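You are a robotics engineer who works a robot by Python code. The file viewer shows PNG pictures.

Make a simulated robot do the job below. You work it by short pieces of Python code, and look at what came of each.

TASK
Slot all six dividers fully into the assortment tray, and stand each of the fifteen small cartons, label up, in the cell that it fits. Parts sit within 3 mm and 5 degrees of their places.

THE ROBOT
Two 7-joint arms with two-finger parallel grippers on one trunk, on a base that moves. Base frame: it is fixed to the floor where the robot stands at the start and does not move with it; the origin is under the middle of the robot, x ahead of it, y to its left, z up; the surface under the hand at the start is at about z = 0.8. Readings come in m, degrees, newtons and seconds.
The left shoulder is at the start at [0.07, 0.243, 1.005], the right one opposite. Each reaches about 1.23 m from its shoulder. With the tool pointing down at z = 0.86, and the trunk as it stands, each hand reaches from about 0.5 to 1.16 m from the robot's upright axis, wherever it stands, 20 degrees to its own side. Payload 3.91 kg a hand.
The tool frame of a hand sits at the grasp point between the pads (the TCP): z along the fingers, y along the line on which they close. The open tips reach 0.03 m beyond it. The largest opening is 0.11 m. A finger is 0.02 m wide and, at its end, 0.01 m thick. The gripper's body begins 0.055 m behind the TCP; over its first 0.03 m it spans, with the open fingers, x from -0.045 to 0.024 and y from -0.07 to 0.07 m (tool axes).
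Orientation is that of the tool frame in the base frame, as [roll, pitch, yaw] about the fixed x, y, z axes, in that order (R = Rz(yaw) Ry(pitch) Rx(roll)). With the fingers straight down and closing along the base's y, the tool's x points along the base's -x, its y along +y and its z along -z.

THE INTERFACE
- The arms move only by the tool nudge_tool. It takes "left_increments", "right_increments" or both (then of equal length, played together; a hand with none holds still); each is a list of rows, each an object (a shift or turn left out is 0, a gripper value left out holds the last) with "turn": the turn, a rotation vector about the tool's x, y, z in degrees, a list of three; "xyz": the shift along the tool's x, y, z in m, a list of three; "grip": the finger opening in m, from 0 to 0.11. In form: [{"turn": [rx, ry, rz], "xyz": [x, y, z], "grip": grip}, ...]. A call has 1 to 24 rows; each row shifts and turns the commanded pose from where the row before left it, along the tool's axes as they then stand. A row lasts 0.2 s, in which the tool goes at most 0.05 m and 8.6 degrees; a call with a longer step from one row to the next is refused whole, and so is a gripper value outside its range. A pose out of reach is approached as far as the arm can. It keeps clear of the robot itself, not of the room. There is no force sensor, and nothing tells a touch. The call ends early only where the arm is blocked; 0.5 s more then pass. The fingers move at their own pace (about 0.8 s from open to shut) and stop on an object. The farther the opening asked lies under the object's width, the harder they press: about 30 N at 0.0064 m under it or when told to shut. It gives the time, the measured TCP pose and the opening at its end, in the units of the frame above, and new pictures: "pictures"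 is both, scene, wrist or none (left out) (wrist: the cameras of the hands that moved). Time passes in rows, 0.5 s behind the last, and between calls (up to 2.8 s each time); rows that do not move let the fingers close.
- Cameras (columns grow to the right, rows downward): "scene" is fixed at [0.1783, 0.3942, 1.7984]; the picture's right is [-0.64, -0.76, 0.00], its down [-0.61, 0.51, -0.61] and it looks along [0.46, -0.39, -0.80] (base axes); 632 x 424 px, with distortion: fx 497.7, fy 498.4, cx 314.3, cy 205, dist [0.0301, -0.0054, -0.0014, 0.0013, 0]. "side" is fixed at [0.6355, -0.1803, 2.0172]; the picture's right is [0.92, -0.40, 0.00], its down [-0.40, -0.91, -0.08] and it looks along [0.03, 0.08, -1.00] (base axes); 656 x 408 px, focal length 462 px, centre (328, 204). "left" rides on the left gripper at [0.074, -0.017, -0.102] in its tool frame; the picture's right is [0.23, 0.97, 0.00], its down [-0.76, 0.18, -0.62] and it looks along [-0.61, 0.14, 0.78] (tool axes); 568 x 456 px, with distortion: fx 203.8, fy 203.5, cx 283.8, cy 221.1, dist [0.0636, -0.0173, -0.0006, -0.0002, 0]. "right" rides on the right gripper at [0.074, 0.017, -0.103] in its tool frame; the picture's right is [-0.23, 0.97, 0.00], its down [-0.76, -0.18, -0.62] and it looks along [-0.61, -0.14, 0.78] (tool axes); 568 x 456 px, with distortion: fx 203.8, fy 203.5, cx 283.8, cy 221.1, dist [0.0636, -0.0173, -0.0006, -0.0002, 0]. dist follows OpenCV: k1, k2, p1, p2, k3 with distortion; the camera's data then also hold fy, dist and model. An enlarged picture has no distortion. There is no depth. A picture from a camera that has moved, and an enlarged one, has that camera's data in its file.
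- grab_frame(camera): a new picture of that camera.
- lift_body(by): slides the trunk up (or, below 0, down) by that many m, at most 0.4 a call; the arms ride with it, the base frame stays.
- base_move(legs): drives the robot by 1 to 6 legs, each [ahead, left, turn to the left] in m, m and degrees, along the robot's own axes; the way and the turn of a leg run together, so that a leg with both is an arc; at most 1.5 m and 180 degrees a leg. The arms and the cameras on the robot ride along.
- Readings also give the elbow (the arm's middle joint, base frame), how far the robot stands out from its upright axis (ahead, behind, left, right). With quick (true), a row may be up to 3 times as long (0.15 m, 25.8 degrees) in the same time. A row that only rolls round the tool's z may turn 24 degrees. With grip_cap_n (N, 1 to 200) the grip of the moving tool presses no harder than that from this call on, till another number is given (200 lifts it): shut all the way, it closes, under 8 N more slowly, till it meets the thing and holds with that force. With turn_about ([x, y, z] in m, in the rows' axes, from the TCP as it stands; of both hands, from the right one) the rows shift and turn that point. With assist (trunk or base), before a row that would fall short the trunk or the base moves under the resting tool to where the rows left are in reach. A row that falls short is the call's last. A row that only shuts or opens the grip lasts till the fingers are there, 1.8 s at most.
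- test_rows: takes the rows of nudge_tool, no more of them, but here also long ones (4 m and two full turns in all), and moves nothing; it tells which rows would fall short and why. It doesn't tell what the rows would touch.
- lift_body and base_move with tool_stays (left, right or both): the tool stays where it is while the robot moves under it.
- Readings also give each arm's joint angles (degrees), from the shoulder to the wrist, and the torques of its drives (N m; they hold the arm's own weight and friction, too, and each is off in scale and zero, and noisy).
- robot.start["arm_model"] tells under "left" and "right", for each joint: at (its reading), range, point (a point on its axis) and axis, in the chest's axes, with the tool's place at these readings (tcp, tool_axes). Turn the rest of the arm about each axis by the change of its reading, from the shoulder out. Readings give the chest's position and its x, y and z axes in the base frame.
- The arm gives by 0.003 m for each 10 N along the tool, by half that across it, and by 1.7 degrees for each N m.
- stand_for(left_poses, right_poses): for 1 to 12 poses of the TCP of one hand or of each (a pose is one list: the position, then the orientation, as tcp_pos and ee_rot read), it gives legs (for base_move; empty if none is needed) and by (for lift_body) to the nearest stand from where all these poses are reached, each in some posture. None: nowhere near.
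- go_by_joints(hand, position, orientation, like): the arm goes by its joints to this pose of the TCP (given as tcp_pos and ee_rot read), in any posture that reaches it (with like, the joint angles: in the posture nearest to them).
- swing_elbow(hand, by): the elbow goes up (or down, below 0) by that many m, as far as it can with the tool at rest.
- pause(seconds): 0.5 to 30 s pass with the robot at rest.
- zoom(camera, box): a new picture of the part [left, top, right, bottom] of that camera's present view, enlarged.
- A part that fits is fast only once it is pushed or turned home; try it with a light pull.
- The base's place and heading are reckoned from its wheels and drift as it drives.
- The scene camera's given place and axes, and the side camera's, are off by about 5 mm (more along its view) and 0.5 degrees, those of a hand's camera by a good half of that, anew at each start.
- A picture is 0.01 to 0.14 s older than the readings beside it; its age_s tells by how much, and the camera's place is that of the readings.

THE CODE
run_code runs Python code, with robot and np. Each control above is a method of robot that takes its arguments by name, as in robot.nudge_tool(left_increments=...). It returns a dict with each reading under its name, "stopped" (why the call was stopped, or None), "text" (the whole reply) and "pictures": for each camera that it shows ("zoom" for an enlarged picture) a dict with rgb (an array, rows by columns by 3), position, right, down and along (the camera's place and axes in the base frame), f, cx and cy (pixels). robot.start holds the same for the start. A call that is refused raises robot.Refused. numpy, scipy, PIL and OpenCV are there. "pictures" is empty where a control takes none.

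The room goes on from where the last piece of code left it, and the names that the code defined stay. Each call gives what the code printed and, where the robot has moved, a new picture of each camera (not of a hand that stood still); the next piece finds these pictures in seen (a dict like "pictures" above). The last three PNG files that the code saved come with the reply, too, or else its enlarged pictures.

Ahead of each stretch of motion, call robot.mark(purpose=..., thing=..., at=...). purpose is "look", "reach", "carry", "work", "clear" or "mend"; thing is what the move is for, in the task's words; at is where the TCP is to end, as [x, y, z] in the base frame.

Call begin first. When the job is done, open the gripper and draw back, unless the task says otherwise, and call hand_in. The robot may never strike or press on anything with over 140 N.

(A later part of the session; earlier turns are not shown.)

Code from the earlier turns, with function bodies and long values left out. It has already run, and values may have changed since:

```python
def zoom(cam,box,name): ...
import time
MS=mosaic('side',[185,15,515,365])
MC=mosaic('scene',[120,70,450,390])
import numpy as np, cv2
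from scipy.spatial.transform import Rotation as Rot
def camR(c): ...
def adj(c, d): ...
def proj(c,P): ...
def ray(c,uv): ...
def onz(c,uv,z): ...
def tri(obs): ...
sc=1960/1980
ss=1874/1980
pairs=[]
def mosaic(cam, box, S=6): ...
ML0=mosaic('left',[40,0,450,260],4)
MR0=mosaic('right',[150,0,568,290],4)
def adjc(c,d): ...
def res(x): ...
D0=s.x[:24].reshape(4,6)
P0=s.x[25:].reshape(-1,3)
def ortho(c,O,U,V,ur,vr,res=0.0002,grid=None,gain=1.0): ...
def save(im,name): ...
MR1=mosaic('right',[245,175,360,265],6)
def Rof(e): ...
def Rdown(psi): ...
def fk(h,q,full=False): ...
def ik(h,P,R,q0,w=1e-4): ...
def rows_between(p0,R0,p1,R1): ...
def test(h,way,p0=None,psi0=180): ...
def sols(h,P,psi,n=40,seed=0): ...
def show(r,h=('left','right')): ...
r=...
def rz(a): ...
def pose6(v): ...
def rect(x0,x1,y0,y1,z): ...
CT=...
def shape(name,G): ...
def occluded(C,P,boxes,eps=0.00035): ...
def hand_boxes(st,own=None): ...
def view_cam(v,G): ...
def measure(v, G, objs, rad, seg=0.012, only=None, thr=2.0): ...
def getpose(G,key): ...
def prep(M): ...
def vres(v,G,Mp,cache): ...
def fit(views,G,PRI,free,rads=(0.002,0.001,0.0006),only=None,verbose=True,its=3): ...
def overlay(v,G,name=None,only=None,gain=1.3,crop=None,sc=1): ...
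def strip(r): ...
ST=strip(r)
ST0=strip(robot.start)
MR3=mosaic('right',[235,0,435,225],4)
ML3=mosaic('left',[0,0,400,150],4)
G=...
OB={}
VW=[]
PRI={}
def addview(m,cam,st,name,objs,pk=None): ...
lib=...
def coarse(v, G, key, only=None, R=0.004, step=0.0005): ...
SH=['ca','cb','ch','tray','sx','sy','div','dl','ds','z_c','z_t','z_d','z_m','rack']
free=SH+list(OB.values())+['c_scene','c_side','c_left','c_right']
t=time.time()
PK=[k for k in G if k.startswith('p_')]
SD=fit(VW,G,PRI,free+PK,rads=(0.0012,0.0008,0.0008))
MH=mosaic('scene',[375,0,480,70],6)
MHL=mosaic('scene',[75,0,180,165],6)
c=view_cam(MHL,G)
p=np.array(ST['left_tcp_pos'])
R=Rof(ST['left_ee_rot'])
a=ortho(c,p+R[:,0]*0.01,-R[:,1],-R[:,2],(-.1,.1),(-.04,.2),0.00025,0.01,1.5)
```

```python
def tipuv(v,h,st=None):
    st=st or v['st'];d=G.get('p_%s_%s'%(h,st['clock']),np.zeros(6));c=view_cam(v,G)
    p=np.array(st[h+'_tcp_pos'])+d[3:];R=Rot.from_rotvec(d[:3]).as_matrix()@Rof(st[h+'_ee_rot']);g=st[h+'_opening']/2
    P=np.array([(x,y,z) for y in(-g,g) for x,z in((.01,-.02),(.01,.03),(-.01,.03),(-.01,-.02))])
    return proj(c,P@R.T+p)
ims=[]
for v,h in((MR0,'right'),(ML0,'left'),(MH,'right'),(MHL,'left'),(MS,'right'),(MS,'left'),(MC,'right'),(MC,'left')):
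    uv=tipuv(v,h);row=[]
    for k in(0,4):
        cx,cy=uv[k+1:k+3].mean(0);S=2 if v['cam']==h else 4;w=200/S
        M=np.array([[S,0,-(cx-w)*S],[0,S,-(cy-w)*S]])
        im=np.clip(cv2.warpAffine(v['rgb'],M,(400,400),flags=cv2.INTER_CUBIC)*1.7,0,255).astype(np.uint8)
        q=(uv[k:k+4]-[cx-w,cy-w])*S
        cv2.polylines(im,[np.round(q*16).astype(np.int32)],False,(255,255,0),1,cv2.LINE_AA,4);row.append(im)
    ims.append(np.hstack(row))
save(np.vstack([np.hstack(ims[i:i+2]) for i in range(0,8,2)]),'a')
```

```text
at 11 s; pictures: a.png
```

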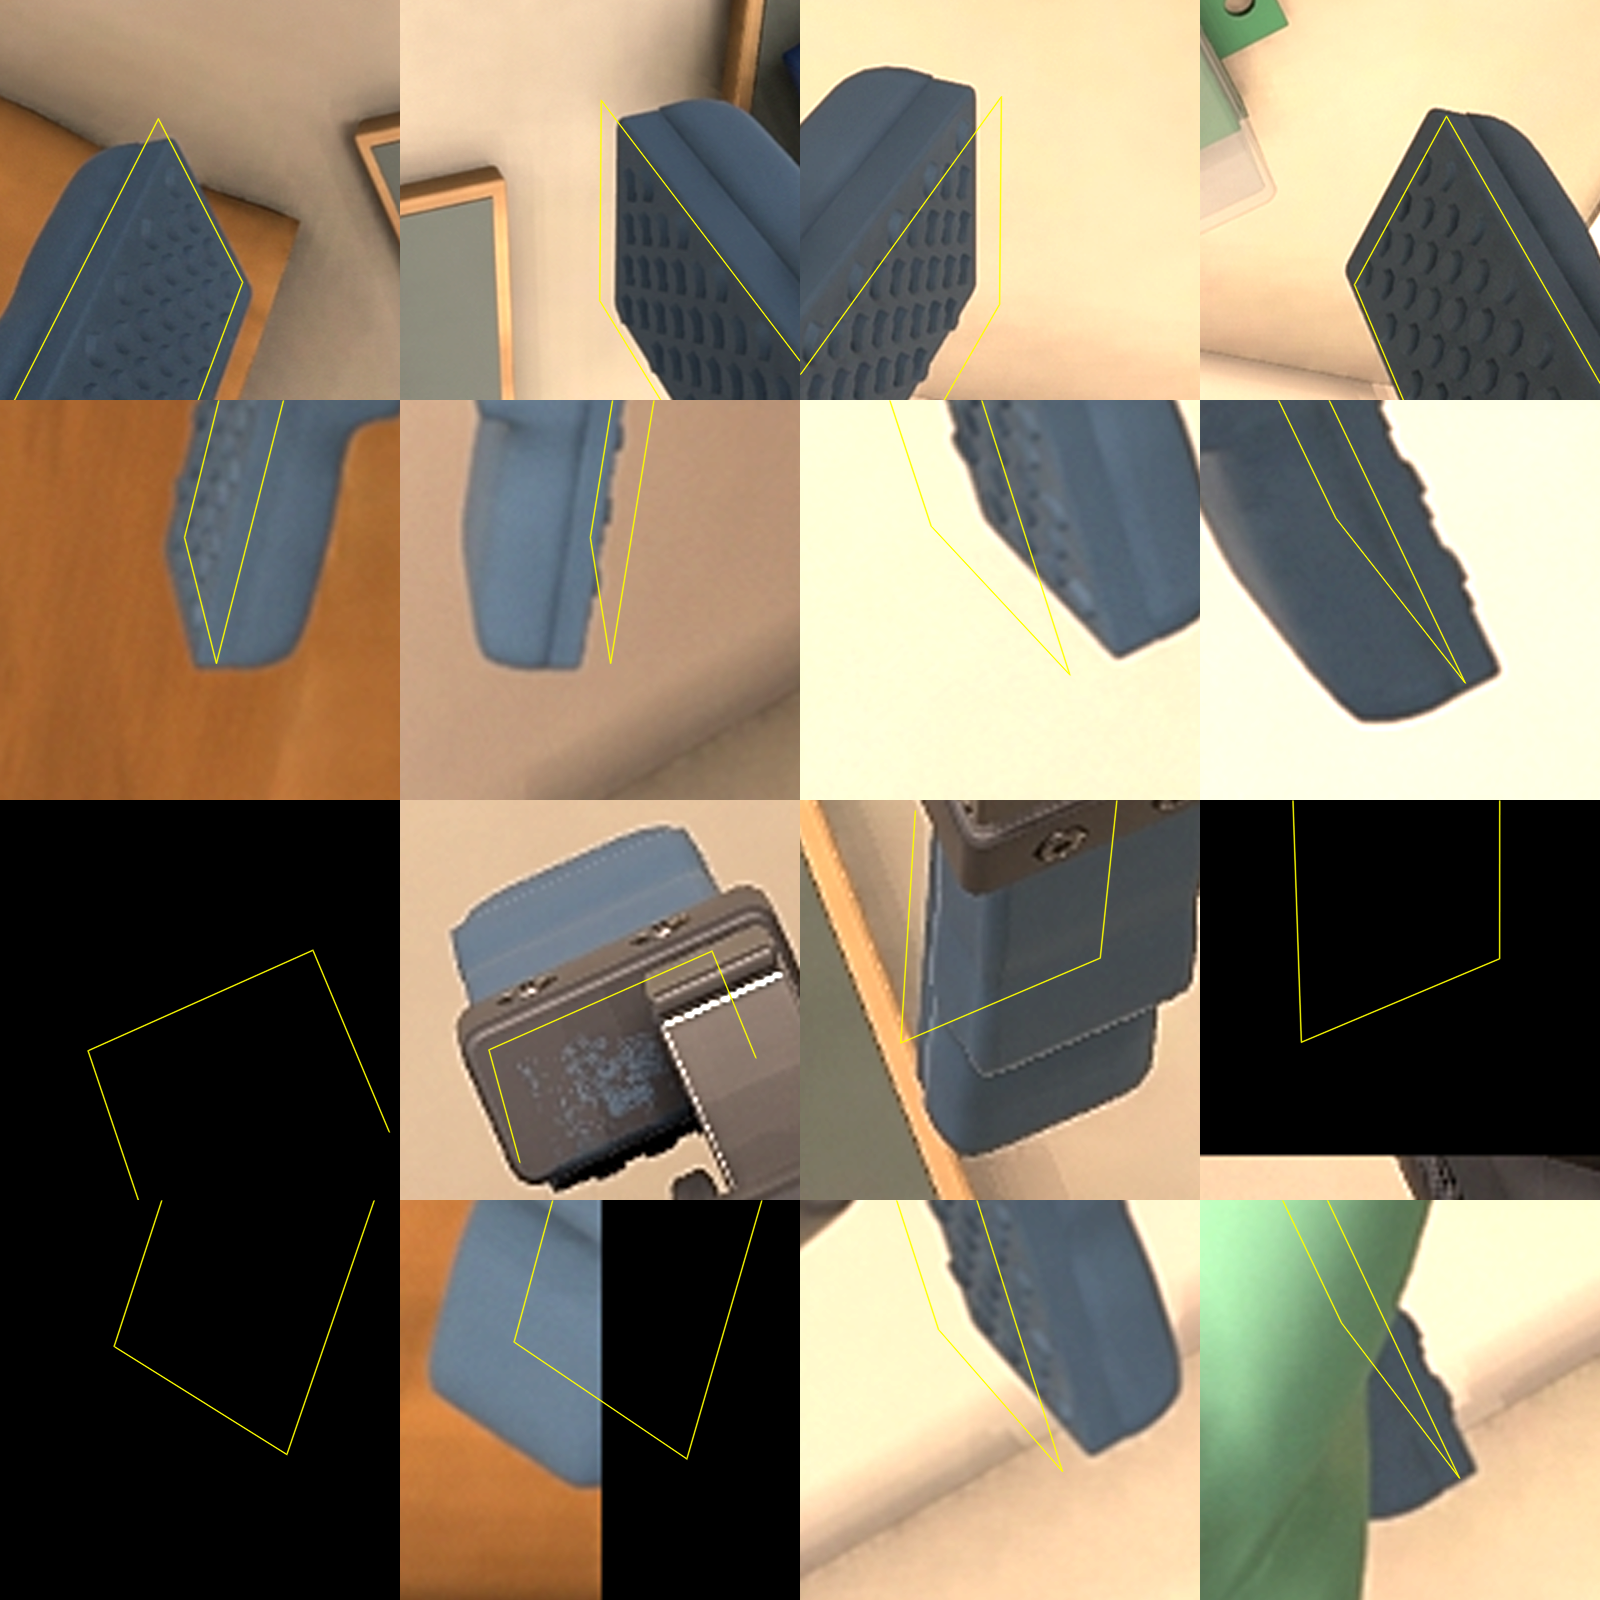

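```python
src=open('lib1.py').read()
src=src.replace("def fit(views,G,PRI,free,rads=(0.002,0.001,0.0006),only=None,verbose=True,its=3):","def fit(views,G,PRI,free,rads=(0.002,0.001,0.0006),only=None,verbose=True,extra=None):")
src=src.replace("return np.concatenate([vres(v,g,m,cache) for v,m in zip(views,Ms)])","return np.concatenate([vres(v,g,m,cache) for v,m in zip(views,Ms)]+([extra(g)] if extra else []))")
src=src.replace("            w=1/(1+(r/cs)**2)\n","            w=1/(1+(r/cs)**2)\n            if extra: w[-len(extra(G)):]=1\n")
open('lib1.py','w').write(src);exec(src)
FP=[]
def addfp(v,h,S,lst):
    uv=tipuv(v,h)
    for k,sx,q in lst:
        cx,cy=uv[k+1:k+3].mean(0);w=200/S
        FP.append((v,h,sx,-1 if k==0 else 1,np.array(q)/S+[cx-w,cy-w]))
addfp(MR0,'right',2,[(0,1,(173,137)),(0,-1,(253,294)),(4,1,(218,117)),(4,-1,(215,308))])
addfp(ML0,'left',2,[(0,1,(176,88)),(0,-1,(176,290)),(4,1,(232,107)),(4,-1,(145,272))])
addfp(MH,'right',4,[(0,1,(196,268)),(0,-1,(165,146)),(4,1,(182,268))])
addfp(MHL,'left',4,[(0,1,(317,259)),(0,-1,(185,119)),(4,1,(301,272))])
addfp(MC,'left',4,[(0,1,(292,256)),(0,-1,(174,122)),(4,1,(278,271))])
G['fing']=np.array([.01,0,.03]);PRI['fing']=(G['fing'].copy(),np.array([.0005,.0005,.0007]))
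def toolpose(G,st,h):
    d=G.get('p_%s_%s'%(h,st['clock']),np.zeros(6))
    return np.array(st[h+'_tcp_pos'])+d[3:],Rot.from_rotvec(d[:3]).as_matrix()@Rof(st[h+'_ee_rot'])
def fres(G):
    out=[]
    for v,h,sx,sy,uv in FP:
        p,R=toolpose(G,v['st'],h);fx,fg,fz=G['fing']
        P=p+R@[sx*fx,sy*(v['st'][h+'_opening']/2+fg),fz]
        out+=list((proj(view_cam(v,G),P)[0]-uv)/(1.5 if v['cam']==h else 0.7))
    return np.array(out)
print(fres(G))
free=free+['fing']
SD=fit(VW,G,PRI,free+PK,rads=(0.0008,0.0008),extra=fres)
print(fres(G))
for k in free+PK:
    if k[:2]!='c:':print(k,G[k]*1000,(SD[k]*1000).round(2))
```

```text
[ -5.0331  -6.2515  -3.6335  -4.0819  -5.7574  -5.7322  -5.2426  -2.6011   8.2997   2.7344   7.7003   4.5989   4.6602   2.9258   3.0064   4.0742   7.1163
  -1.8158   6.8123  -3.1842  10.0422  -1.8193 -17.0394   5.4617 -19.3892   2.3954 -12.9836   3.6723 -10.7094   5.3625 -12.862    2.4946  -6.8117   2.3232]
MC 1002 med 0.33 inl 0.98 | MS 1017 med 0.34 inl 0.98 | ML0 190 med 0.48 inl 0.99 | MR0 424 med 0.35 inl 0.97 | MR1 228 med 0.32 inl 0.96 | MR3 324 med 0.22 inl 0.98 | ML3 257 med 0.54 inl 0.96 | 
[ 1.3451 -1.3166  1.09   -2.1339 -0.4873 -0.3499 -0.2457 -0.7781 -0.6143  0.089  -0.4124 -0.2948 -0.4815  0.3402 -0.5312 -0.4089  1.5675 -1.3525  1.7026
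 -1.1789  0.2763 -1.0416 -0.2141  0.216  -0.9698 -0.7415 -0.3048  0.4463  0.0727  0.8311 -0.6398 -0.1032  0.0307  0.6051]
ca [33.3851 57.4011 41.4311] [0.05 0.06 0.05]
cb [29.4744 53.3866 37.4273 45.4522] [0.04 0.06 0.06 0.06]
ch [64.9874] [0.08]
tray [170.7434 246.5313 148.8782 224.9424  40.0018  47.1788   6.7421   5.5277] [0.12 0.18 0.11 0.16 0.1  0.15 0.06 0.04]
sx [-36.01    27.9601] [0.06 0.05]
sy [-78.0677 -26.0557  17.9377  77.865 ] [0.07 0.05 0.05 0.07]
div [ 3.1347 39.2408 19.5     4.0384] [0.02 0.06 1.   0.05]
dl [234.5027 223.095 ] [0.19 0.18]
ds [158.6372 147.3004] [0.13 0.12]
z_c [877.7624] [0.69]
z_t [850.0725] [0.7]
z_d [853.6846] [0.71]
z_m [811.1826] [0.72]
rack [188.435  258.4339   3.2623] [0.67 0.67 0.34]
t:0 [500.7301  61.6357   2.2943] [0.37 0.34 0.71]
d:0 [  787.9562  -413.3509 -1566.4156] [0.39 0.37 0.78]
d:1 [ 817.8553 -413.25   1575.074 ] [0.39 0.37 0.79]
d:2 [  847.8014  -413.089  -1566.5306] [0.4  0.37 0.8 ]
d:3 [  877.735   -412.9449 -1566.667 ] [0.4  0.37 0.81]
d:4 [  907.9131  -414.3319 -1564.1012] [0.41 0.38 0.74]
d:5 [  937.5956  -412.781  -1566.67  ] [0.42 0.38 0.75]
m:r [ 862.8369 -413.1764    4.2263] [0.4  0.37 0.79]
c_scene [-1.6972  5.531   5.292  -4.7939  0.7863 -4.6719] [0.29 0.48 0.57 0.65 0.55 0.87]
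c_side [-1.1556  5.5712 -3.1934 -0.2718 -0.5217  0.0227] [0.4  0.36 0.7  0.52 0.56 0.88]
c_left [ 3.1757 -1.7483 -1.6066 -0.0523  0.5605 -0.3604] [1.1  1.1  0.9  0.22 0.42 0.56]
c_right [-1.5063  2.6171 -1.7644 -3.5552 -3.178  -5.2061] [1.06 1.1  0.99 0.23 0.42 0.55]
fing [ 9.6916  0.9186 30.5062] [0.08 0.09 0.6 ]
p_left_0.0 [ 0.9896 -0.1502  0.4936 -0.5392 -0.1729  0.5529] [0.98 1.08 0.92 0.35 0.34 0.31]
p_right_0.0 [ 0.9024  0.3956  0.247   0.0863  0.6663 -0.5055] [1.   1.05 0.96 0.35 0.36 0.3 ]
p_right_11.2 [-0.7312 -0.3039 -0.7479  0.3811  0.2263  0.1381] [1.02 1.02 0.96 0.34 0.36 0.29]
p_left_11.2 [ 0.2866 -0.1081 -0.9856  0.0156 -0.8617 -0.1995] [0.96 1.06 0.91 0.35 0.34 0.3 ]
at 11 s; pictures: none, as the robot has not moved
```

```python
for k in SH: PRI[k]=(G[k].copy(),np.ones(len(G[k]))*(0.002 if k[0]!='z' else 0.02))
for k in('left','right'): PRI['c_'+k]=(np.zeros(6),np.array([.003]*3+[.003]*3))
PRI['fing']=(np.array([.01,.0005,.03]),np.array([.0005,.0007,.0005]))
SD=fit(VW,G,PRI,free+PK,rads=(0.0008,),extra=fres)
for k in('c_right','c_left','fing','d:5','t:0','z_d','z_t'):print(k,G[k]*1000,(SD[k]*1000).round(2))
lib=r'''
def prof(n,ramp=None):
    # cumulative share after each of n rows, with gentle start and end
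    if n<=1: return np.ones(1)
    ramp=ramp or min(3,n/2)
    t=np.arange(n)+.5; w=np.minimum(1,np.minimum(t,n-t)/ramp); w=np.sin(w*np.pi/2)
    return np.cumsum(w)/w.sum()
def nrows(dp,dyaw,v=0.042,w=8.2,nmin=2):
    n=nmin
    while True:
        m=np.diff(np.r_[0,prof(n)]).max()
        if m*np.linalg.norm(dp)<=v and m*abs(dyaw)<=w: return n
        n+=1
def cmdR(c): return Rot.from_rotvec(np.r_[c[4:6],0]).as_matrix()@Rdown(c[3])
def track(c0,segs):
    # c: x,y,z,psi(deg),tilt about base x, about base y (rad); segs: (delta6,start,n)
    N=max(s+n for d,s,n in segs); T=np.tile(np.array(c0,float),(N,1))
    for d,s,n in segs:
        d=np.r_[d,np.zeros(6-len(d))]; f=np.r_[np.zeros(s),prof(n),np.ones(N-s-n)]; T+=f[:,None]*d
    return T
def torows(c0,T,grips=None):
    rows=[];p=np.array(c0[:3]);R=cmdR(c0)
    for i,c in enumerate(T):
        R1=cmdR(c);row={'xyz':[float(x) for x in R.T@(c[:3]-p)],'turn':[float(x) for x in np.degrees(Rot.from_matrix(R.T@R1).as_rotvec())]}
        if grips and i in grips: row['grip']=float(grips[i])
        rows.append(row);p=c[:3];R=R1
    return rows
def arc(c0,c1,zt=None,up=0,down=0,lead=0,tail=0,v=0.042,w=8.2):
    # rise to zt over `up` rows, travel starting at row `lead`, sink over `down` rows ending `tail` rows after the travel
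    c0=np.array(c0,float);c1=np.r_[c1,np.zeros(6-len(c1))];d=c1-c0
    if zt is None: return track(c0,[(d,0,nrows(d[:3],d[3],v,w))])
    dd=d.copy();dd[2]=0;n=nrows(dd[:3],dd[3],v,w);segs=[(dd,lead,n)]
    if up: segs.append(([0,0,zt-c0[2]],0,up))
    else: zt=c0[2]
    if down: segs.append(([0,0,c1[2]-zt],max(0,lead+n+tail-down),down))
    return track(c0,segs)
def run(plans,check=False,**kw):
    # plans: hand -> (T,grips)
    global ST
    N=max(len(T) for T,g in plans.values());args={}
    for h,(T,g) in plans.items():
        T=np.vstack([T]+[T[-1:]]*(N-len(T)));args[h+'_increments']=torows(CMD[h],T,g)
    if check:
        for h in plans:
            rr=args[h+'_increments'];print(h,N,'max step %.3f turn %.1f'%(max(np.linalg.norm(r['xyz']) for r in rr),max(np.linalg.norm(r['turn']) for r in rr)))
        print(robot.test_rows(**args)['text']);return
    r=robot.nudge_tool(**args,**kw);ST=strip(r)
    if r['stopped']: print('STOPPED',r['text'])
    for h,(T,g) in plans.items():
        CMD[h]=np.array(T[-1]);LOG.append((h,CMD[h].copy(),ST))
        e=np.array(ST[h+'_tcp_pos'])-CMD[h][:3];er=np.degrees(Rot.from_matrix(Rof(ST[h+'_ee_rot'])@cmdR(CMD[h]).T).as_rotvec())
        print('t',ST['clock'],h,'at',ST[h+'_tcp_pos'],ST[h+'_ee_rot'],'open',ST[h+'_opening'],'err mm',(e*1000).round(1),'deg',er.round(2),'q',np.round(ST[h+'_joint angles']),'elbow',np.round(ST[h+'_elbow'],2))
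    return r
'''
open('lib2.py','w').write(lib); exec(lib)
LOG=[]
CMD={'right':np.array([0.78,-0.42,1.10,140,0,0]),'left':np.array([0.8346,0.2450,1.2366,180,0,0])}
d=G['d:5'];tgt=[d[0],d[1],G['z_d'][0]+0.05,np.degrees(d[2])+180]
T=arc(CMD['right'],tgt,zt=1.1,down=8,tail=2)
print(tgt);run({'right':(T,{0:0.016})},check=True)
```

```text
MC 1002 med 0.34 inl 0.98 | MS 1016 med 0.34 inl 0.98 | ML0 190 med 0.48 inl 0.99 | MR0 424 med 0.35 inl 0.97 | MR1 228 med 0.32 inl 0.96 | MR3 324 med 0.23 inl 0.98 | ML3 257 med 0.53 inl 0.95 | 
c_right [-1.3325  2.4467 -1.8056 -3.6289 -2.9654 -5.7783] [1.06 1.1  0.99 0.23 0.37 0.5 ]
c_left [ 3.0356 -1.7795 -1.6113 -0.0471  0.8642 -0.9398] [1.1  1.11 0.9  0.22 0.37 0.51]
fing [ 9.7091  1.0203 30.1513] [0.08 0.09 0.48]
d:5 [  937.8074  -413.2533 -1566.5871] [0.42 0.4  0.75]
t:0 [500.2855  61.8178   2.3603] [0.37 0.34 0.71]
z_d [853.7213] [0.63]
z_t [850.1299] [0.63]
[np.float64(0.937807429445425), np.float64(-0.41325326387831646), np.float64(0.903721285715141), np.float64(90.24117063202247)]
right 11 max step 0.040 turn 7.2
every row is in reach
at 11 s; pictures: scene, side
```

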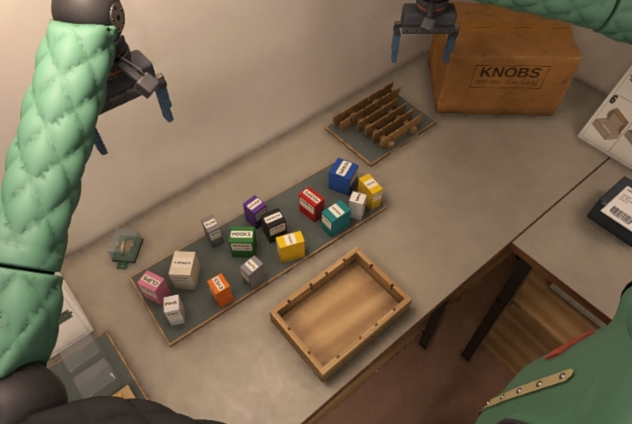

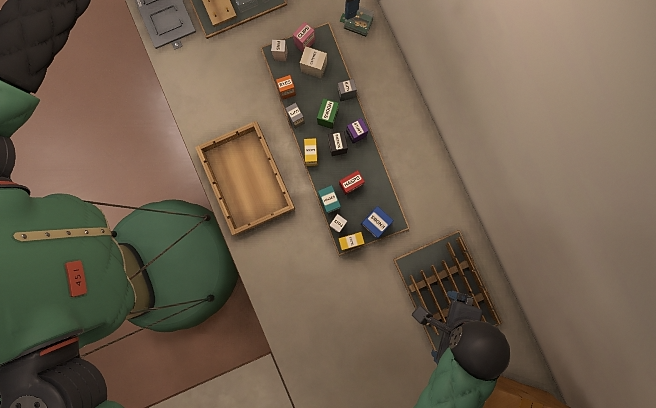

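```python
robot.mark(purpose='reach',thing='long divider',at=[tgt[0],tgt[1],0.860])
run({'right':(T,{0:0.016})})
V1=addview(mosaic('right',[130,0,440,290],3),'right',ST,'R_h5',OB)
print(coarse(V1,G,V1['pk'],R=0.003))
VW.append(V1);PK=[k for k in G if k.startswith('p_')]
SD=fit(VW,G,PRI,free+PK,rads=(0.001,0.0006),extra=fres)
for k in('c_right','d:5','t:0','z_d',V1['pk']):print(k,G[k]*1000,(SD[k]*1000).round(2))
p,R=toolpose(G,ST,'right');o,Rd=getpose(G,'d:5');print('divider in tool',R.T@(o-p)*1000,np.degrees(Rot.from_matrix(R.T@Rd@Rof([180,0,180])).as_rotvec()))
overlay(V1,G,'a');
```

```text
t 14.0 right at [0.9367, -0.4111, 0.9033] [-179.9, -0.1, 90.2] open 0.0162 err mm [-1.1  2.2 -0.4] deg [ 0.1   0.1  -0.04] q [ 86.  46. -92.  74.  89. -84. 117.] elbow [ 0.47 -0.61  1.16]
(np.float64(4.035422834267028), array([ 0.   , -0.001,  0.   ]))
MC 995 med 0.33 inl 0.99 | MS 1019 med 0.32 inl 0.98 | ML0 189 med 0.46 inl 0.99 | MR0 423 med 0.38 inl 0.99 | MR1 228 med 0.34 inl 0.95 | MR3 322 med 0.24 inl 0.98 | ML3 257 med 0.55 inl 0.95 | R_h5 181 med 0.31 inl 0.99 | 
c_right [-1.6979  2.1507 -2.0295 -3.708  -2.908  -5.7698] [0.9  0.94 0.88 0.2  0.36 0.48]
d:5 [  937.9584  -413.4563 -1566.3984] [0.32 0.33 0.69]
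t:0 [500.2802  61.665    2.4865] [0.36 0.33 0.65]
z_d [853.7949] [0.6]
p_right_14.0 [ 0.5568 -1.072  -0.3602 -0.3455  0.4885 -0.5771] [1.04 0.96 0.85 0.34 0.32 0.28]
divider in tool [-2.9622  1.6279 48.9202] [-0.0384 -0.1317 -0.0725]
at 14 s; pictures: scene, right, side, a.png
```

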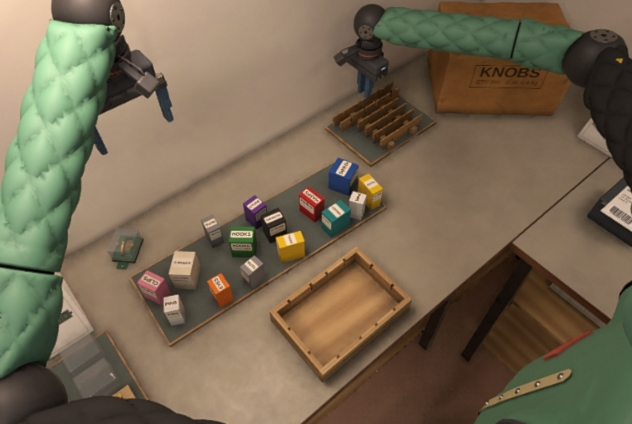

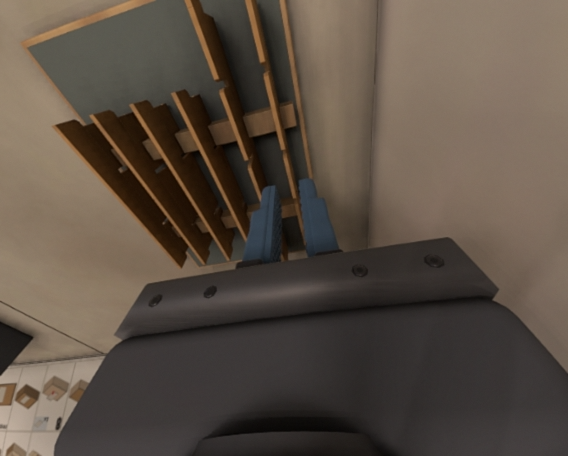

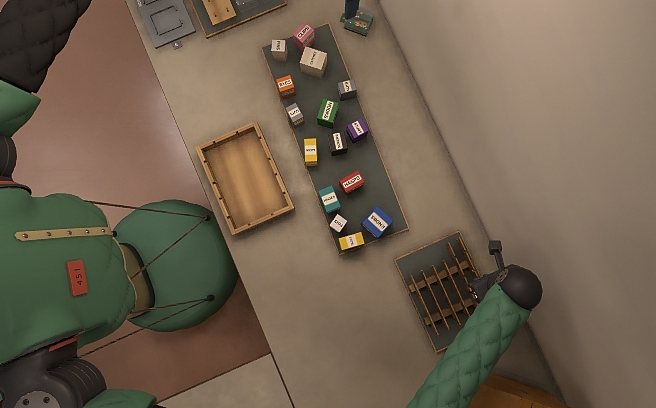

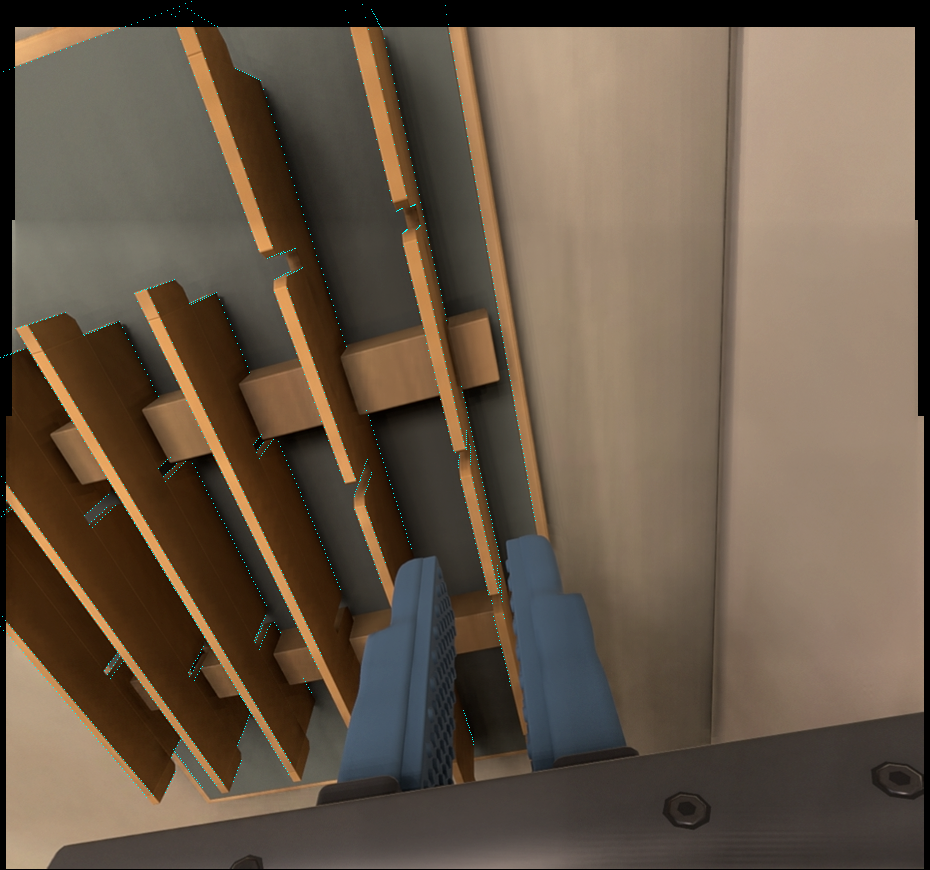

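```python
def corr_to(h,P,Rt):
    # command that brings the true tool (as fitted) to P,Rt
    p,R=toolpose(G,ST,h);c=CMD[h].copy();c[:3]+=np.array(P)-p
    e=Rot.from_matrix(Rt@R.T).as_rotvec();c[3]+=np.degrees(e[2]);c[4:6]+=e[:2];return c
o,Rd=getpose(G,'d:5')
c1=corr_to('right',o+[0,0,0.006],Rdown(np.degrees(G['d:5'][2])+180));print(c1)
d=c1-CMD['right'];dz=np.array([0,0,d[2],0,0,0])
T=track(CMD['right'],[(d-dz,0,2),(dz,0,5),([0,0,0.095],8,6)])
robot.mark(purpose='reach',thing='long divider',at=list(c1[:3]))
run({'right':(T[:8],{6:0.0})})
robot.mark(purpose='carry',thing='long divider',at=[0.528,0.062,0.856])
run({'right':(T[8:],None)})
```

```text
[ 0.9394 -0.4161  0.8608 90.3136 -0.0023 -0.0007]
t 16.1 right at [0.94, -0.4158, 0.8609] [180.0, 0.1, 90.4] open 0.0018 err mm [0.6 0.3 0.1] deg [0.03 0.04 0.09] q [ 83.  46. -92.  72.  87. -81. 117.] elbow [ 0.47 -0.61  1.14]
t 18.5 right at [0.9386, -0.4153, 0.9551] [180.0, 0.2, 90.4] open 0.0018 err mm [-0.8  0.8 -0.7] deg [-0.07  0.04  0.09] q [ 90.  47. -93.  74.  90. -87. 117.] elbow [ 0.47 -0.61  1.18]
at 19 s; pictures: scene, right, side
```

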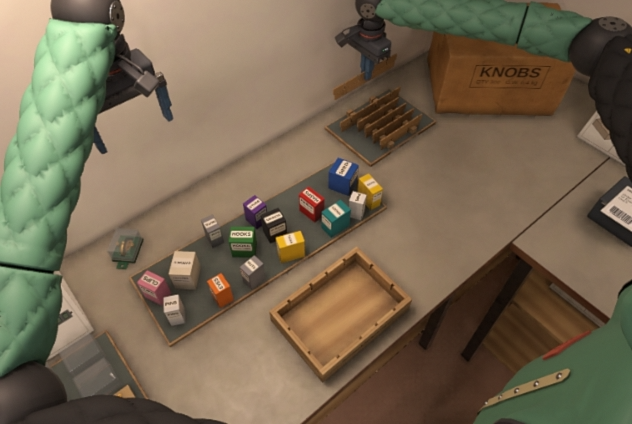

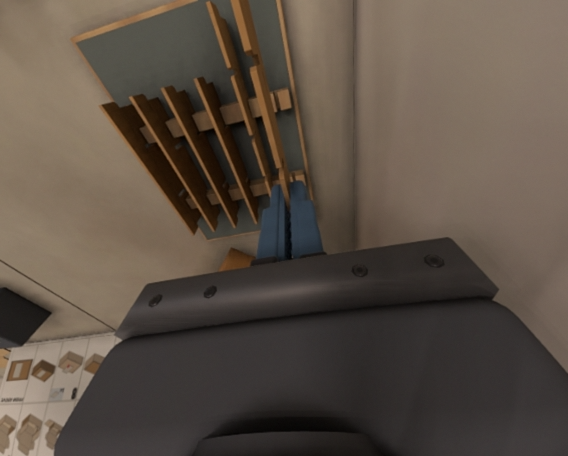

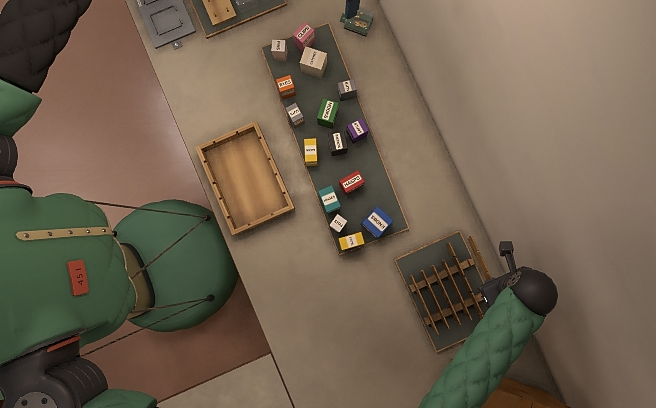

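```python
lib=r'''
def boxfor(cam,P,G,m=8):
    base=robot.start['pictures'][cam];c=adjc(base,G['c_'+cam]);uv=proj(c,np.array(P));H,W=base['rgb'].shape[:2]
    x0,y0=np.maximum(0,np.floor(uv.min(0)-m));x1,y1=np.minimum([W,H],np.ceil(uv.max(0)+m))
    x0=min(x0,W-W//6-1);y0=min(y0,H-H//6-1)
    return [int(x0),int(y0),int(x1),int(y1)]
def corners(G,n,key):
    o,R=getpose(G,key);return shape(n,G)[0].reshape(-1,3)@R.T+o
def topose6(o,R):
    yw=np.arctan2(R[1,0],R[0,0]);t=Rot.from_matrix(rz(-yw)@R).as_rotvec()
    for i in range(3):
        yw+=t[2];t=Rot.from_matrix(rz(-yw)@R).as_rotvec()
    return np.r_[o,t[:2],yw]
def snap(h,objs,P,tag,hbox=(110,0,460,270),cams=('scene','side'),S=3):
    vs=[]
    if h: vs.append(addview(mosaic(h,list(hbox),S),h,ST,tag+'_'+h,objs))
    for cam in cams: vs.append(addview(mosaic(cam,boxfor(cam,P,G),6),cam,ST,tag+'_'+cam,objs))
    return vs
def sheet(vs,name='a',H=760,only=None):
    ims=[overlay(v,G,only=only) for v in vs]
    ims=[cv2.resize(i,None,fx=H/i.shape[0],fy=H/i.shape[0],interpolation=cv2.INTER_AREA) if i.shape[0]>H else np.pad(i,((0,H-i.shape[0]),(0,0),(0,0))) for i in ims]
    save(np.hstack(ims),name)
'''
open('lib2.py','a').write(lib); exec(lib)
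o,Rd=getpose(G,'d:5');G['h5a']=topose6(o+[0.0014,0,0.0945],Rd)
ob=dict(OB);ob['D5']='h5a'
vs=snap('right',ob,np.vstack([corners(G,'D5','h5a'),corners(G,'rack','m:r')]),'l5')
print(coarse(vs[1],G,'h5a',only=['D5'],R=0.002))
old={k:G[k].copy() for k in G}
SD=fit(vs,G,PRI,['h5a',vs[0]['pk'],'m:r','d:4'],rads=(0.0015,0.0008,0.0006))
for k in('m:r','d:4'):print(k,(G[k]-old[k])*1000)
print(G[vs[0]['pk']]*1000,SD['h5a']*1000)
p,R=toolpose(G,ST,'right');o,Rd=getpose(G,'h5a');print('divider in tool',R.T@(o-p)*1000,np.degrees(Rot.from_matrix(R.T@Rd@Rof([180,0,180])).as_rotvec()))
sheet(vs)
```

```text
(np.float64(2.8666901811426855), array([ 0.002 , -0.0005,  0.    ]))
l5_right 233 med 0.66 inl 0.84 | l5_scene 301 med 2.46 inl 0.46 | l5_side 107 med 1.17 inl 0.57 | 
m:r [ 0.8971 -0.0791  0.1544]
d:4 [ 0.6953 -0.0107 -1.6474]
[ 2.9139 -1.2453 -2.2707 -0.564  -0.8878  1.2812] [0.1053 0.1012 0.1279 2.1298 1.4383 1.0912]
divider in tool [2.1951 3.6188 8.0504] [ 0.213  -0.1066  0.1449]
at 19 s; pictures: none, as the robot has not moved
```

```python
for k in('m:r','d:4',vs[0]['pk']):G[k]=old[k].copy()
overlay(vs[1],G,'a',sc=2);overlay(vs[0],G,'b');overlay(vs[2],G,'c');
```

```text
at 19 s; pictures: a.png, b.png, c.png
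```

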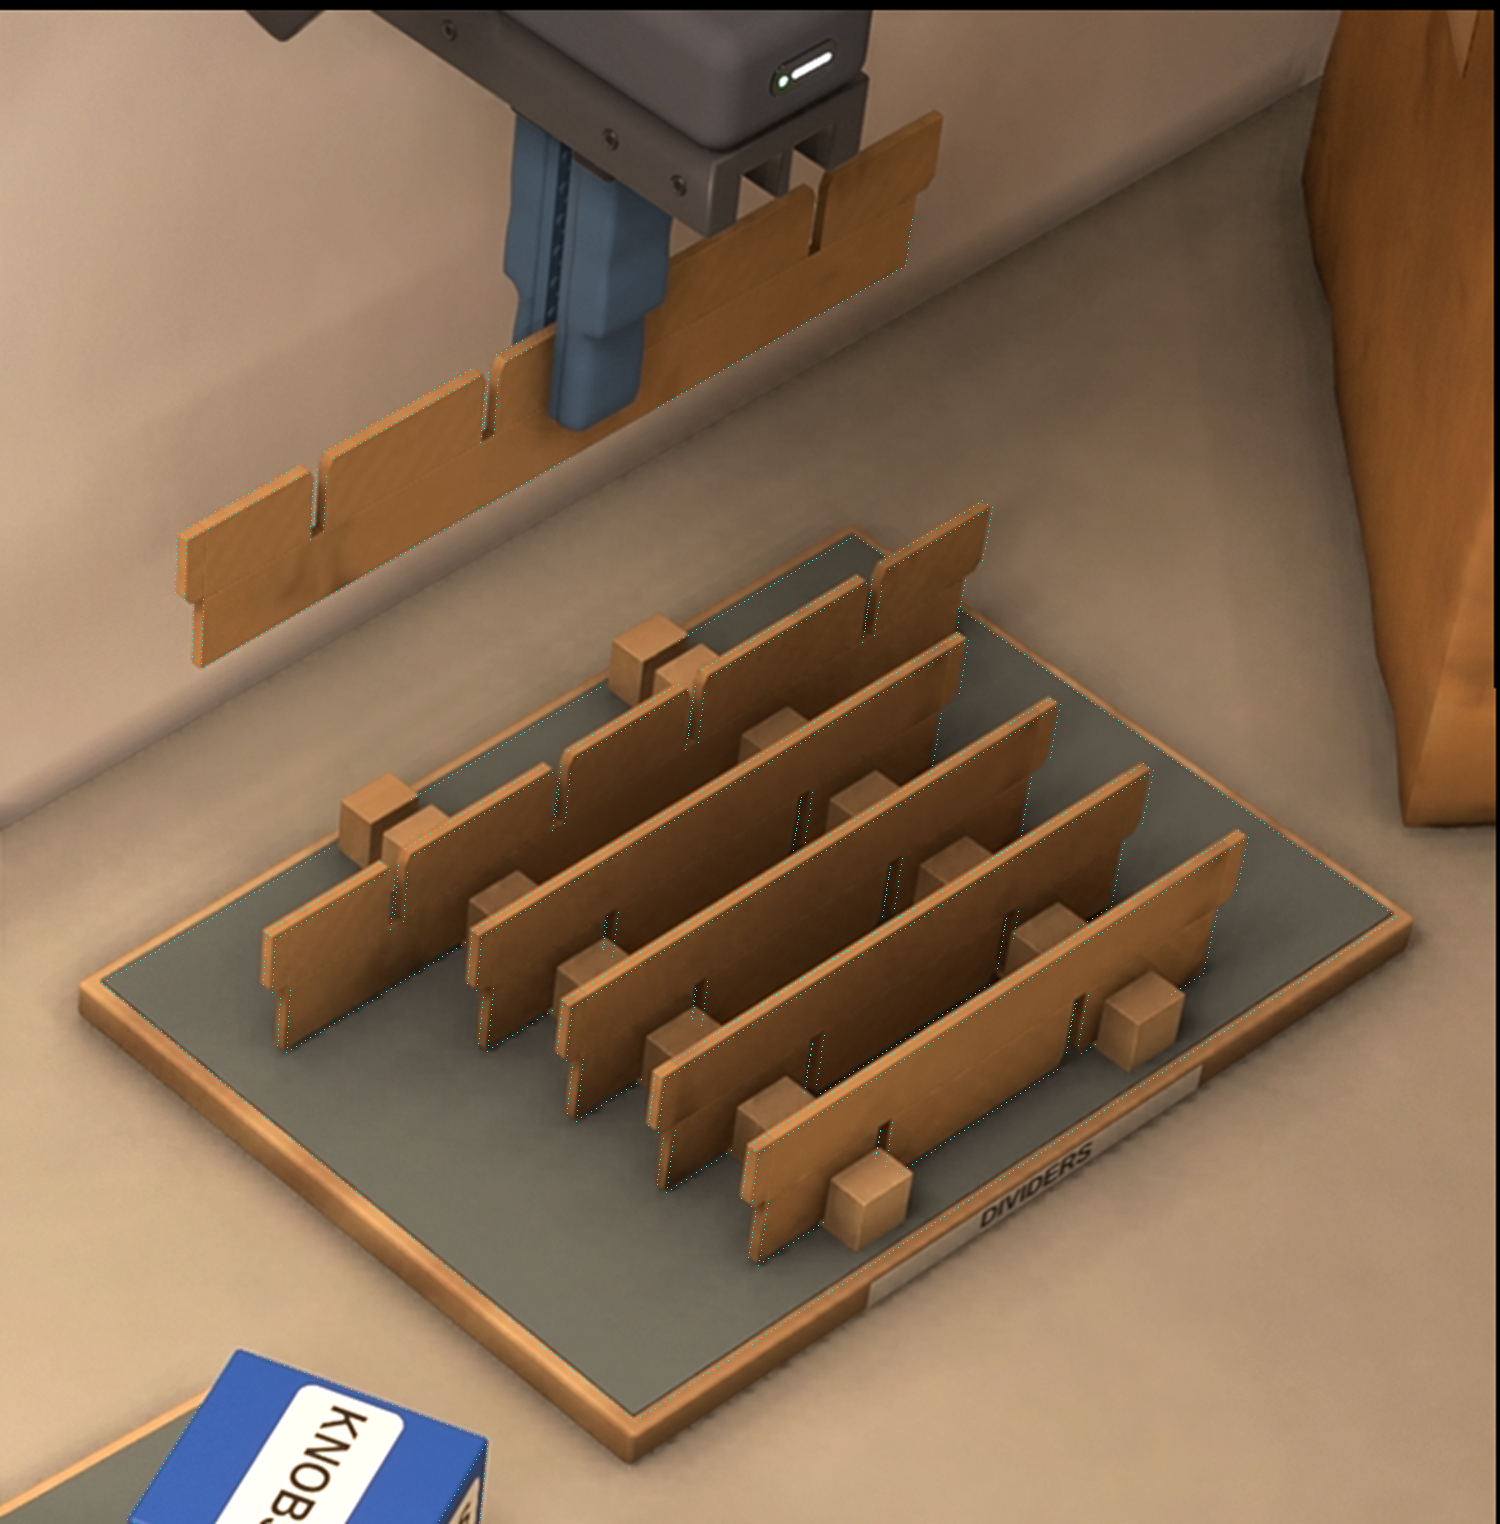

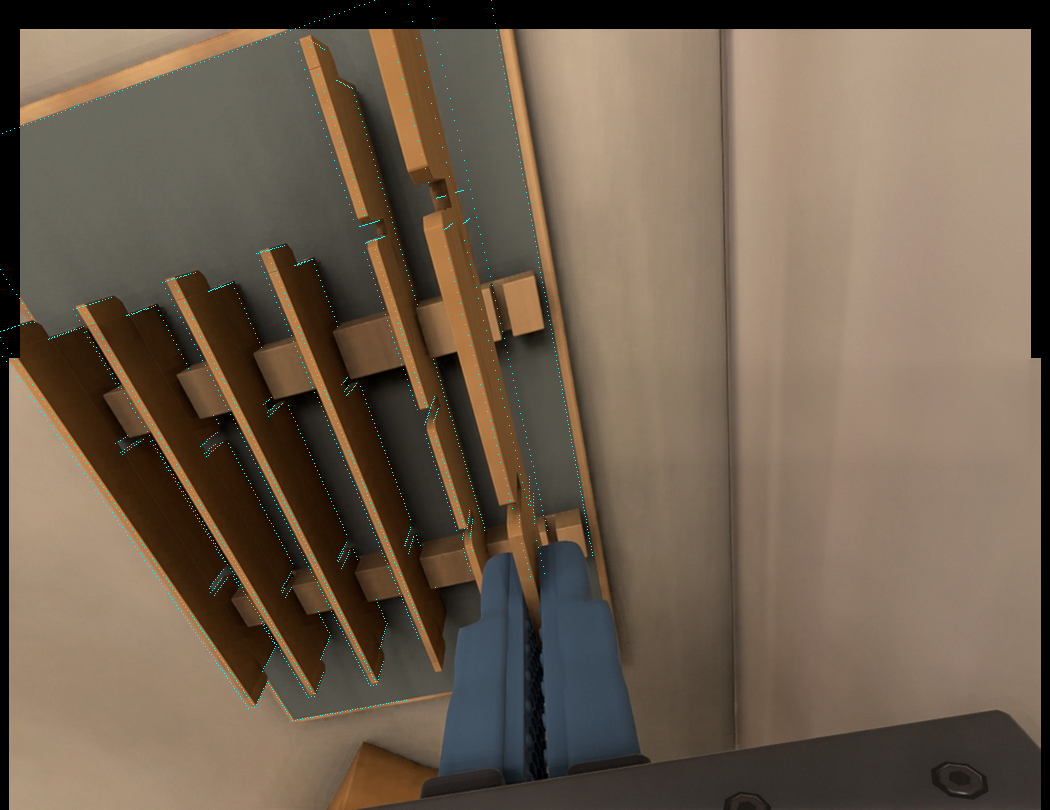

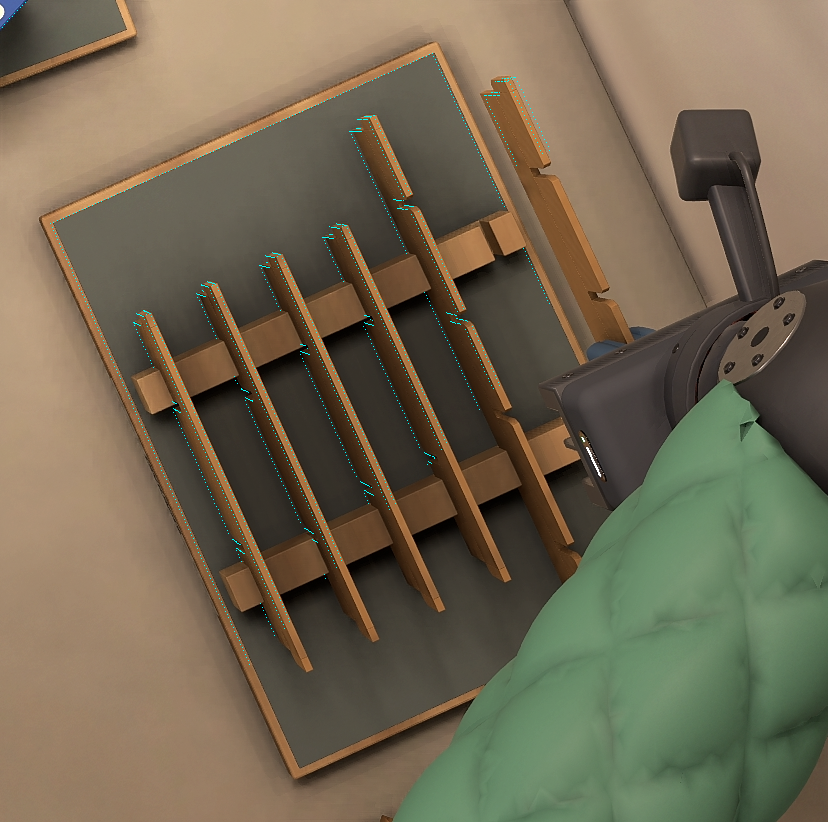

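```python
RK=['m:r']+['d:%d'%i for i in range(5)]
for k in RK:
    G[k+'b']=G[k]+[0.0009,0,0]
for n in list(OB):
    if OB[n] in RK: OB[n]+='b'
RK=[k+'b' for k in RK]
def held_init(h,off,Rrel):
    p,R=toolpose(G,ST,h);return topose6(p+R@np.array(off),R@Rrel)
G['h5a']=held_init('right',[0.0027,0,0.006],Rof([180,0,180]))
ob=dict(OB);ob['D5']='h5a'
for v in vs:v['objs']=dict(ob)
SD=fit(vs,G,PRI,['h5a',vs[0]['pk']]+RK,rads=(0.0015,0.0008,0.0006))
for k in RK:print(k,(G[k]-G[k[:-1]])*1000)
print(G[vs[0]['pk']]*1000,SD['h5a']*1000)
def intool(h,key,Rrel,st=None):
    p,R=toolpose(G,st or ST,h);o,Rd=getpose(G,key);off=R.T@(o-p);print(key,'in tool',(off*1000).round(2),np.degrees(Rot.from_matrix(R.T@Rd@Rrel.T).as_rotvec()).round(2));return off,R.T@Rd
HELD=intool('right','h5a',Rof([180,0,180]))
overlay(vs[0],G,'b');
```

```text
l5_right 242 med 0.30 inl 0.97 | l5_scene 292 med 0.24 inl 0.96 | l5_side 188 med 0.28 inl 0.99 | 
m:rb [ 0.9449 -0.0658  0.3712]
d:0b [ 0.738  -0.0752 -0.479 ]
d:1b [0.8559 0.0158 0.109 ]
d:2b [ 0.8033 -0.0043 -0.1946]
d:3b [ 0.842  -0.0003  0.1994]
d:4b [ 0.7805 -0.0156 -2.1986]
[-1.3285  0.7255  0.429   0.1234 -0.1599  0.5407] [0.0939 0.0733 0.1304 1.7727 1.4686 0.9264]
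h5a in tool [3.85 0.66 6.67] [-0.21 -0.64  0.01]
at 19 s; pictures: b.png
```

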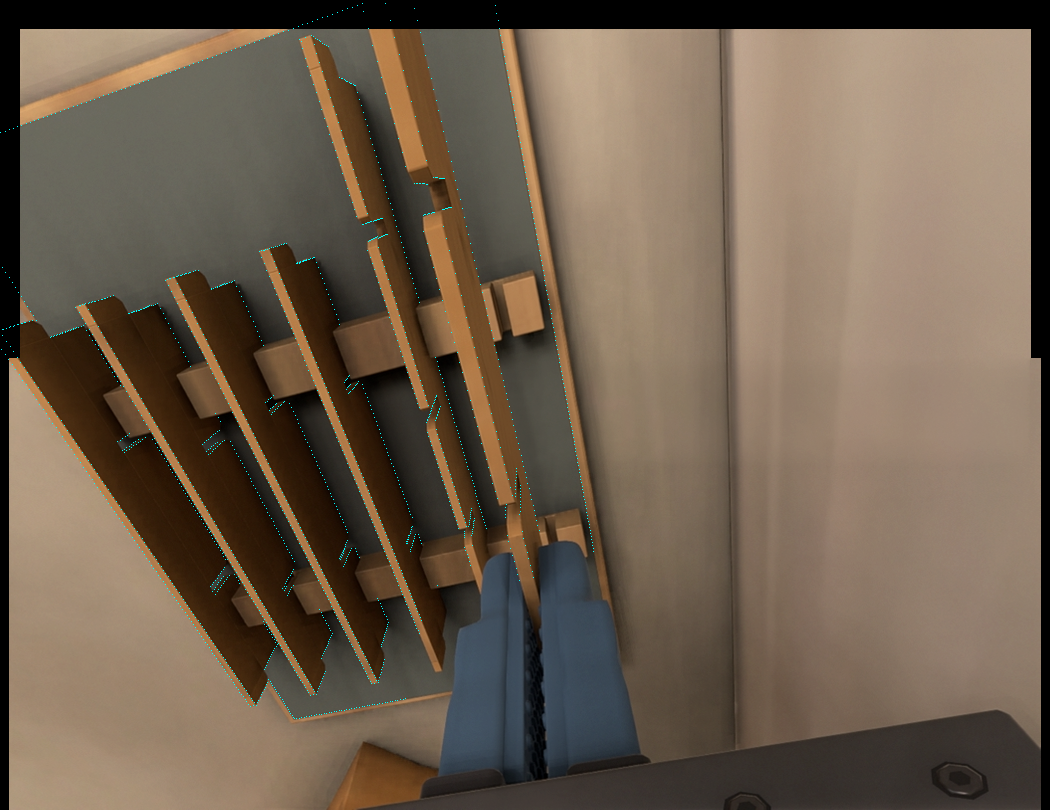

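```python
def cmd_of(P,R,psi_ref):
    psi=np.degrees(np.arctan2(R[1,0],R[0,0]));psi+=360*round((psi_ref-psi)/360)
    for i in range(3):
        e=Rot.from_matrix(R@Rdown(psi).T).as_rotvec();psi+=np.degrees(e[2])
    e=Rot.from_matrix(R@Rdown(psi).T).as_rotvec()
    return np.r_[P,psi,e[:2]]
def slot_pose(kind,i,dz):
    o,R=getpose(G,OB['tray'])
    if kind=='long': return o+R@[G['sx'][i],0,dz],R@rz(np.pi/2)
    return o+R@[0,G['sy'][i],dz],R
def tool_for(o,Ro,held):
    R=Ro@held[1].T;return o-R@held[0],R
HH=G['div'][1]
P,R=tool_for(*slot_pose('long',1,HH+0.005),HELD);c1=cmd_of(P,R,270);print(c1)
T=arc(CMD['right'],c1,zt=0.955,down=6,tail=0,w=8.4)
run({'right':(T,None)},check=True)
robot.mark(purpose='carry',thing='long divider',at=list(P-[0,0,0.045]))
run({'right':(T,None)})
def settle(s=1.0):
    global ST
    ST=strip(robot.pause(seconds=s))
    for h in CMD:
        e=np.array(ST[h+'_tcp_pos'])-CMD[h][:3];er=np.degrees(Rot.from_matrix(Rof(ST[h+'_ee_rot'])@cmdR(CMD[h]).T).as_rotvec())
        print('t',ST['clock'],h,'err mm',(e*1000).round(1),'deg',er.round(2))
```

```text
[  0.5289   0.0657   0.9013 270.1551  -0.0112  -0.0036]
right 24 max step 0.032 turn 8.2
every row is in reach
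t 24.5 right at [0.5294, 0.0656, 0.9013] [-179.9, -0.8, -90.1] open 0.0018 err mm [ 0.5 -0.1  0. ] deg [-0.16  0.11 -0.26] q [ 87.  24. -97. 125.  82. -85.  11.] elbow [ 0.58 -0.43  1.15]
at 24 s; pictures: scene, right, side
```

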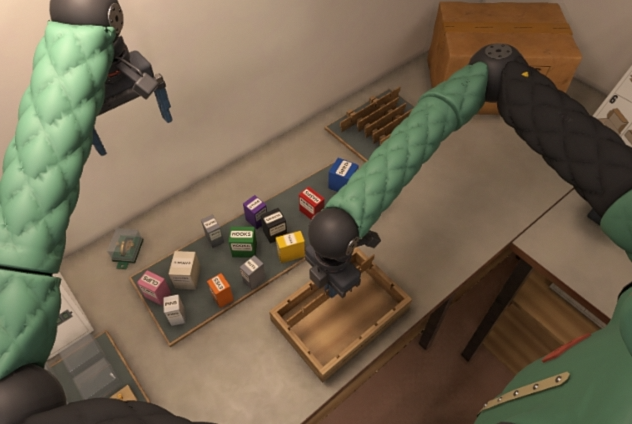

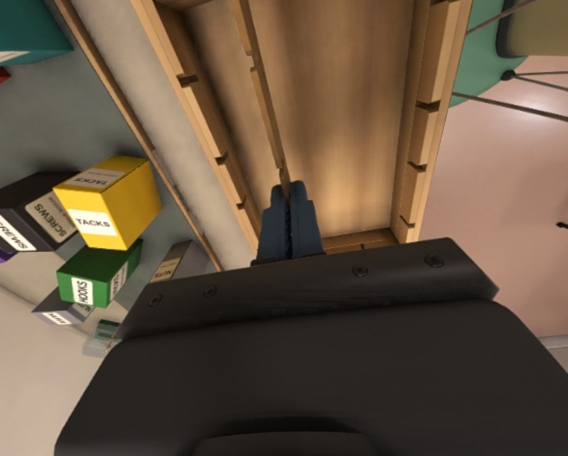

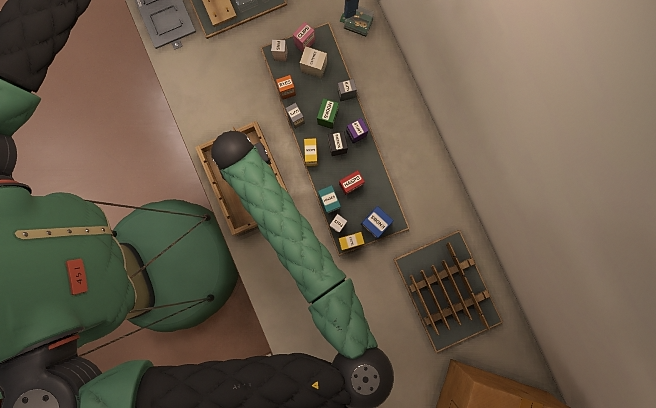

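```python
def rel(n,key,target):
    o,R=getpose(G,key);ot,Rt=target;Rtr=getpose(G,OB['tray'])[1]
    print(n,'off target mm',(Rtr.T@(o-ot)*1000).round(2),'deg',np.degrees(Rot.from_matrix(R@Rt.T).as_rotvec()).round(2))
def hover_meas(h,n,held,tag,target,cams=('scene','side'),extra_free=(),hbox=(110,0,470,270)):
    key='h_'+tag;G[key]=held_init(h,*held);ob=dict(OB);ob[n]=key
    vs=snap(h,ob,np.vstack([corners(G,n,key),corners(G,'tray',OB['tray'])]),tag,hbox=hbox,cams=cams)
    pk=vs[0]['pk'];b=coarse(vs[0],G,pk,R=0.002,only=[k for k in ob if k!=n]);G[key]=held_init(h,*held)
    PRI[key]=(G[key].copy(),np.array([.001]*3+[.01]*3))
    SD=fit(vs,G,PRI,[key,pk]+list(extra_free),rads=(0.0012,0.0007,0.0005))
    print('view',(G[pk]*1000).round(2),'sd',(SD[key]*1000).round(2))
    p,R=toolpose(G,ST,h);print('true tool - cmd',((p-CMD[h][:3])*1000).round(2),np.degrees(Rot.from_matrix(R@cmdR(CMD[h]).T).as_rotvec()).round(2))
    hd=intool(h,key,held[1]);rel(n,key,target)
    return vs,key,hd
TG=slot_pose('long',1,HH+0.005)
vs,key,hd=hover_meas('right','D5',HELD,'v5a',TG)
overlay(vs[0],G,'a');overlay(vs[1],G,'b',sc=1);
```

```text
v5a_right 139 med 0.50 inl 0.99 | v5a_scene 221 med 0.48 inl 0.94 | v5a_side 17 med 0.41 inl 1.00 | 
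view [-2.71 -0.17 -0.06  0.58  0.4   0.38] sd [0.12 0.14 0.48 3.13 6.32 1.9 ]
true tool - cmd [1.08 0.34 0.41] [-0.31  0.1  -0.26]
h_v5a in tool [ 3.99 -0.47  6.32] [-1.1  -0.04 -0.29]
D5 off target mm [2.17 0.16 0.79] deg [-0.28  1.2   0.02]
at 24 s; pictures: a.png, b.png
```

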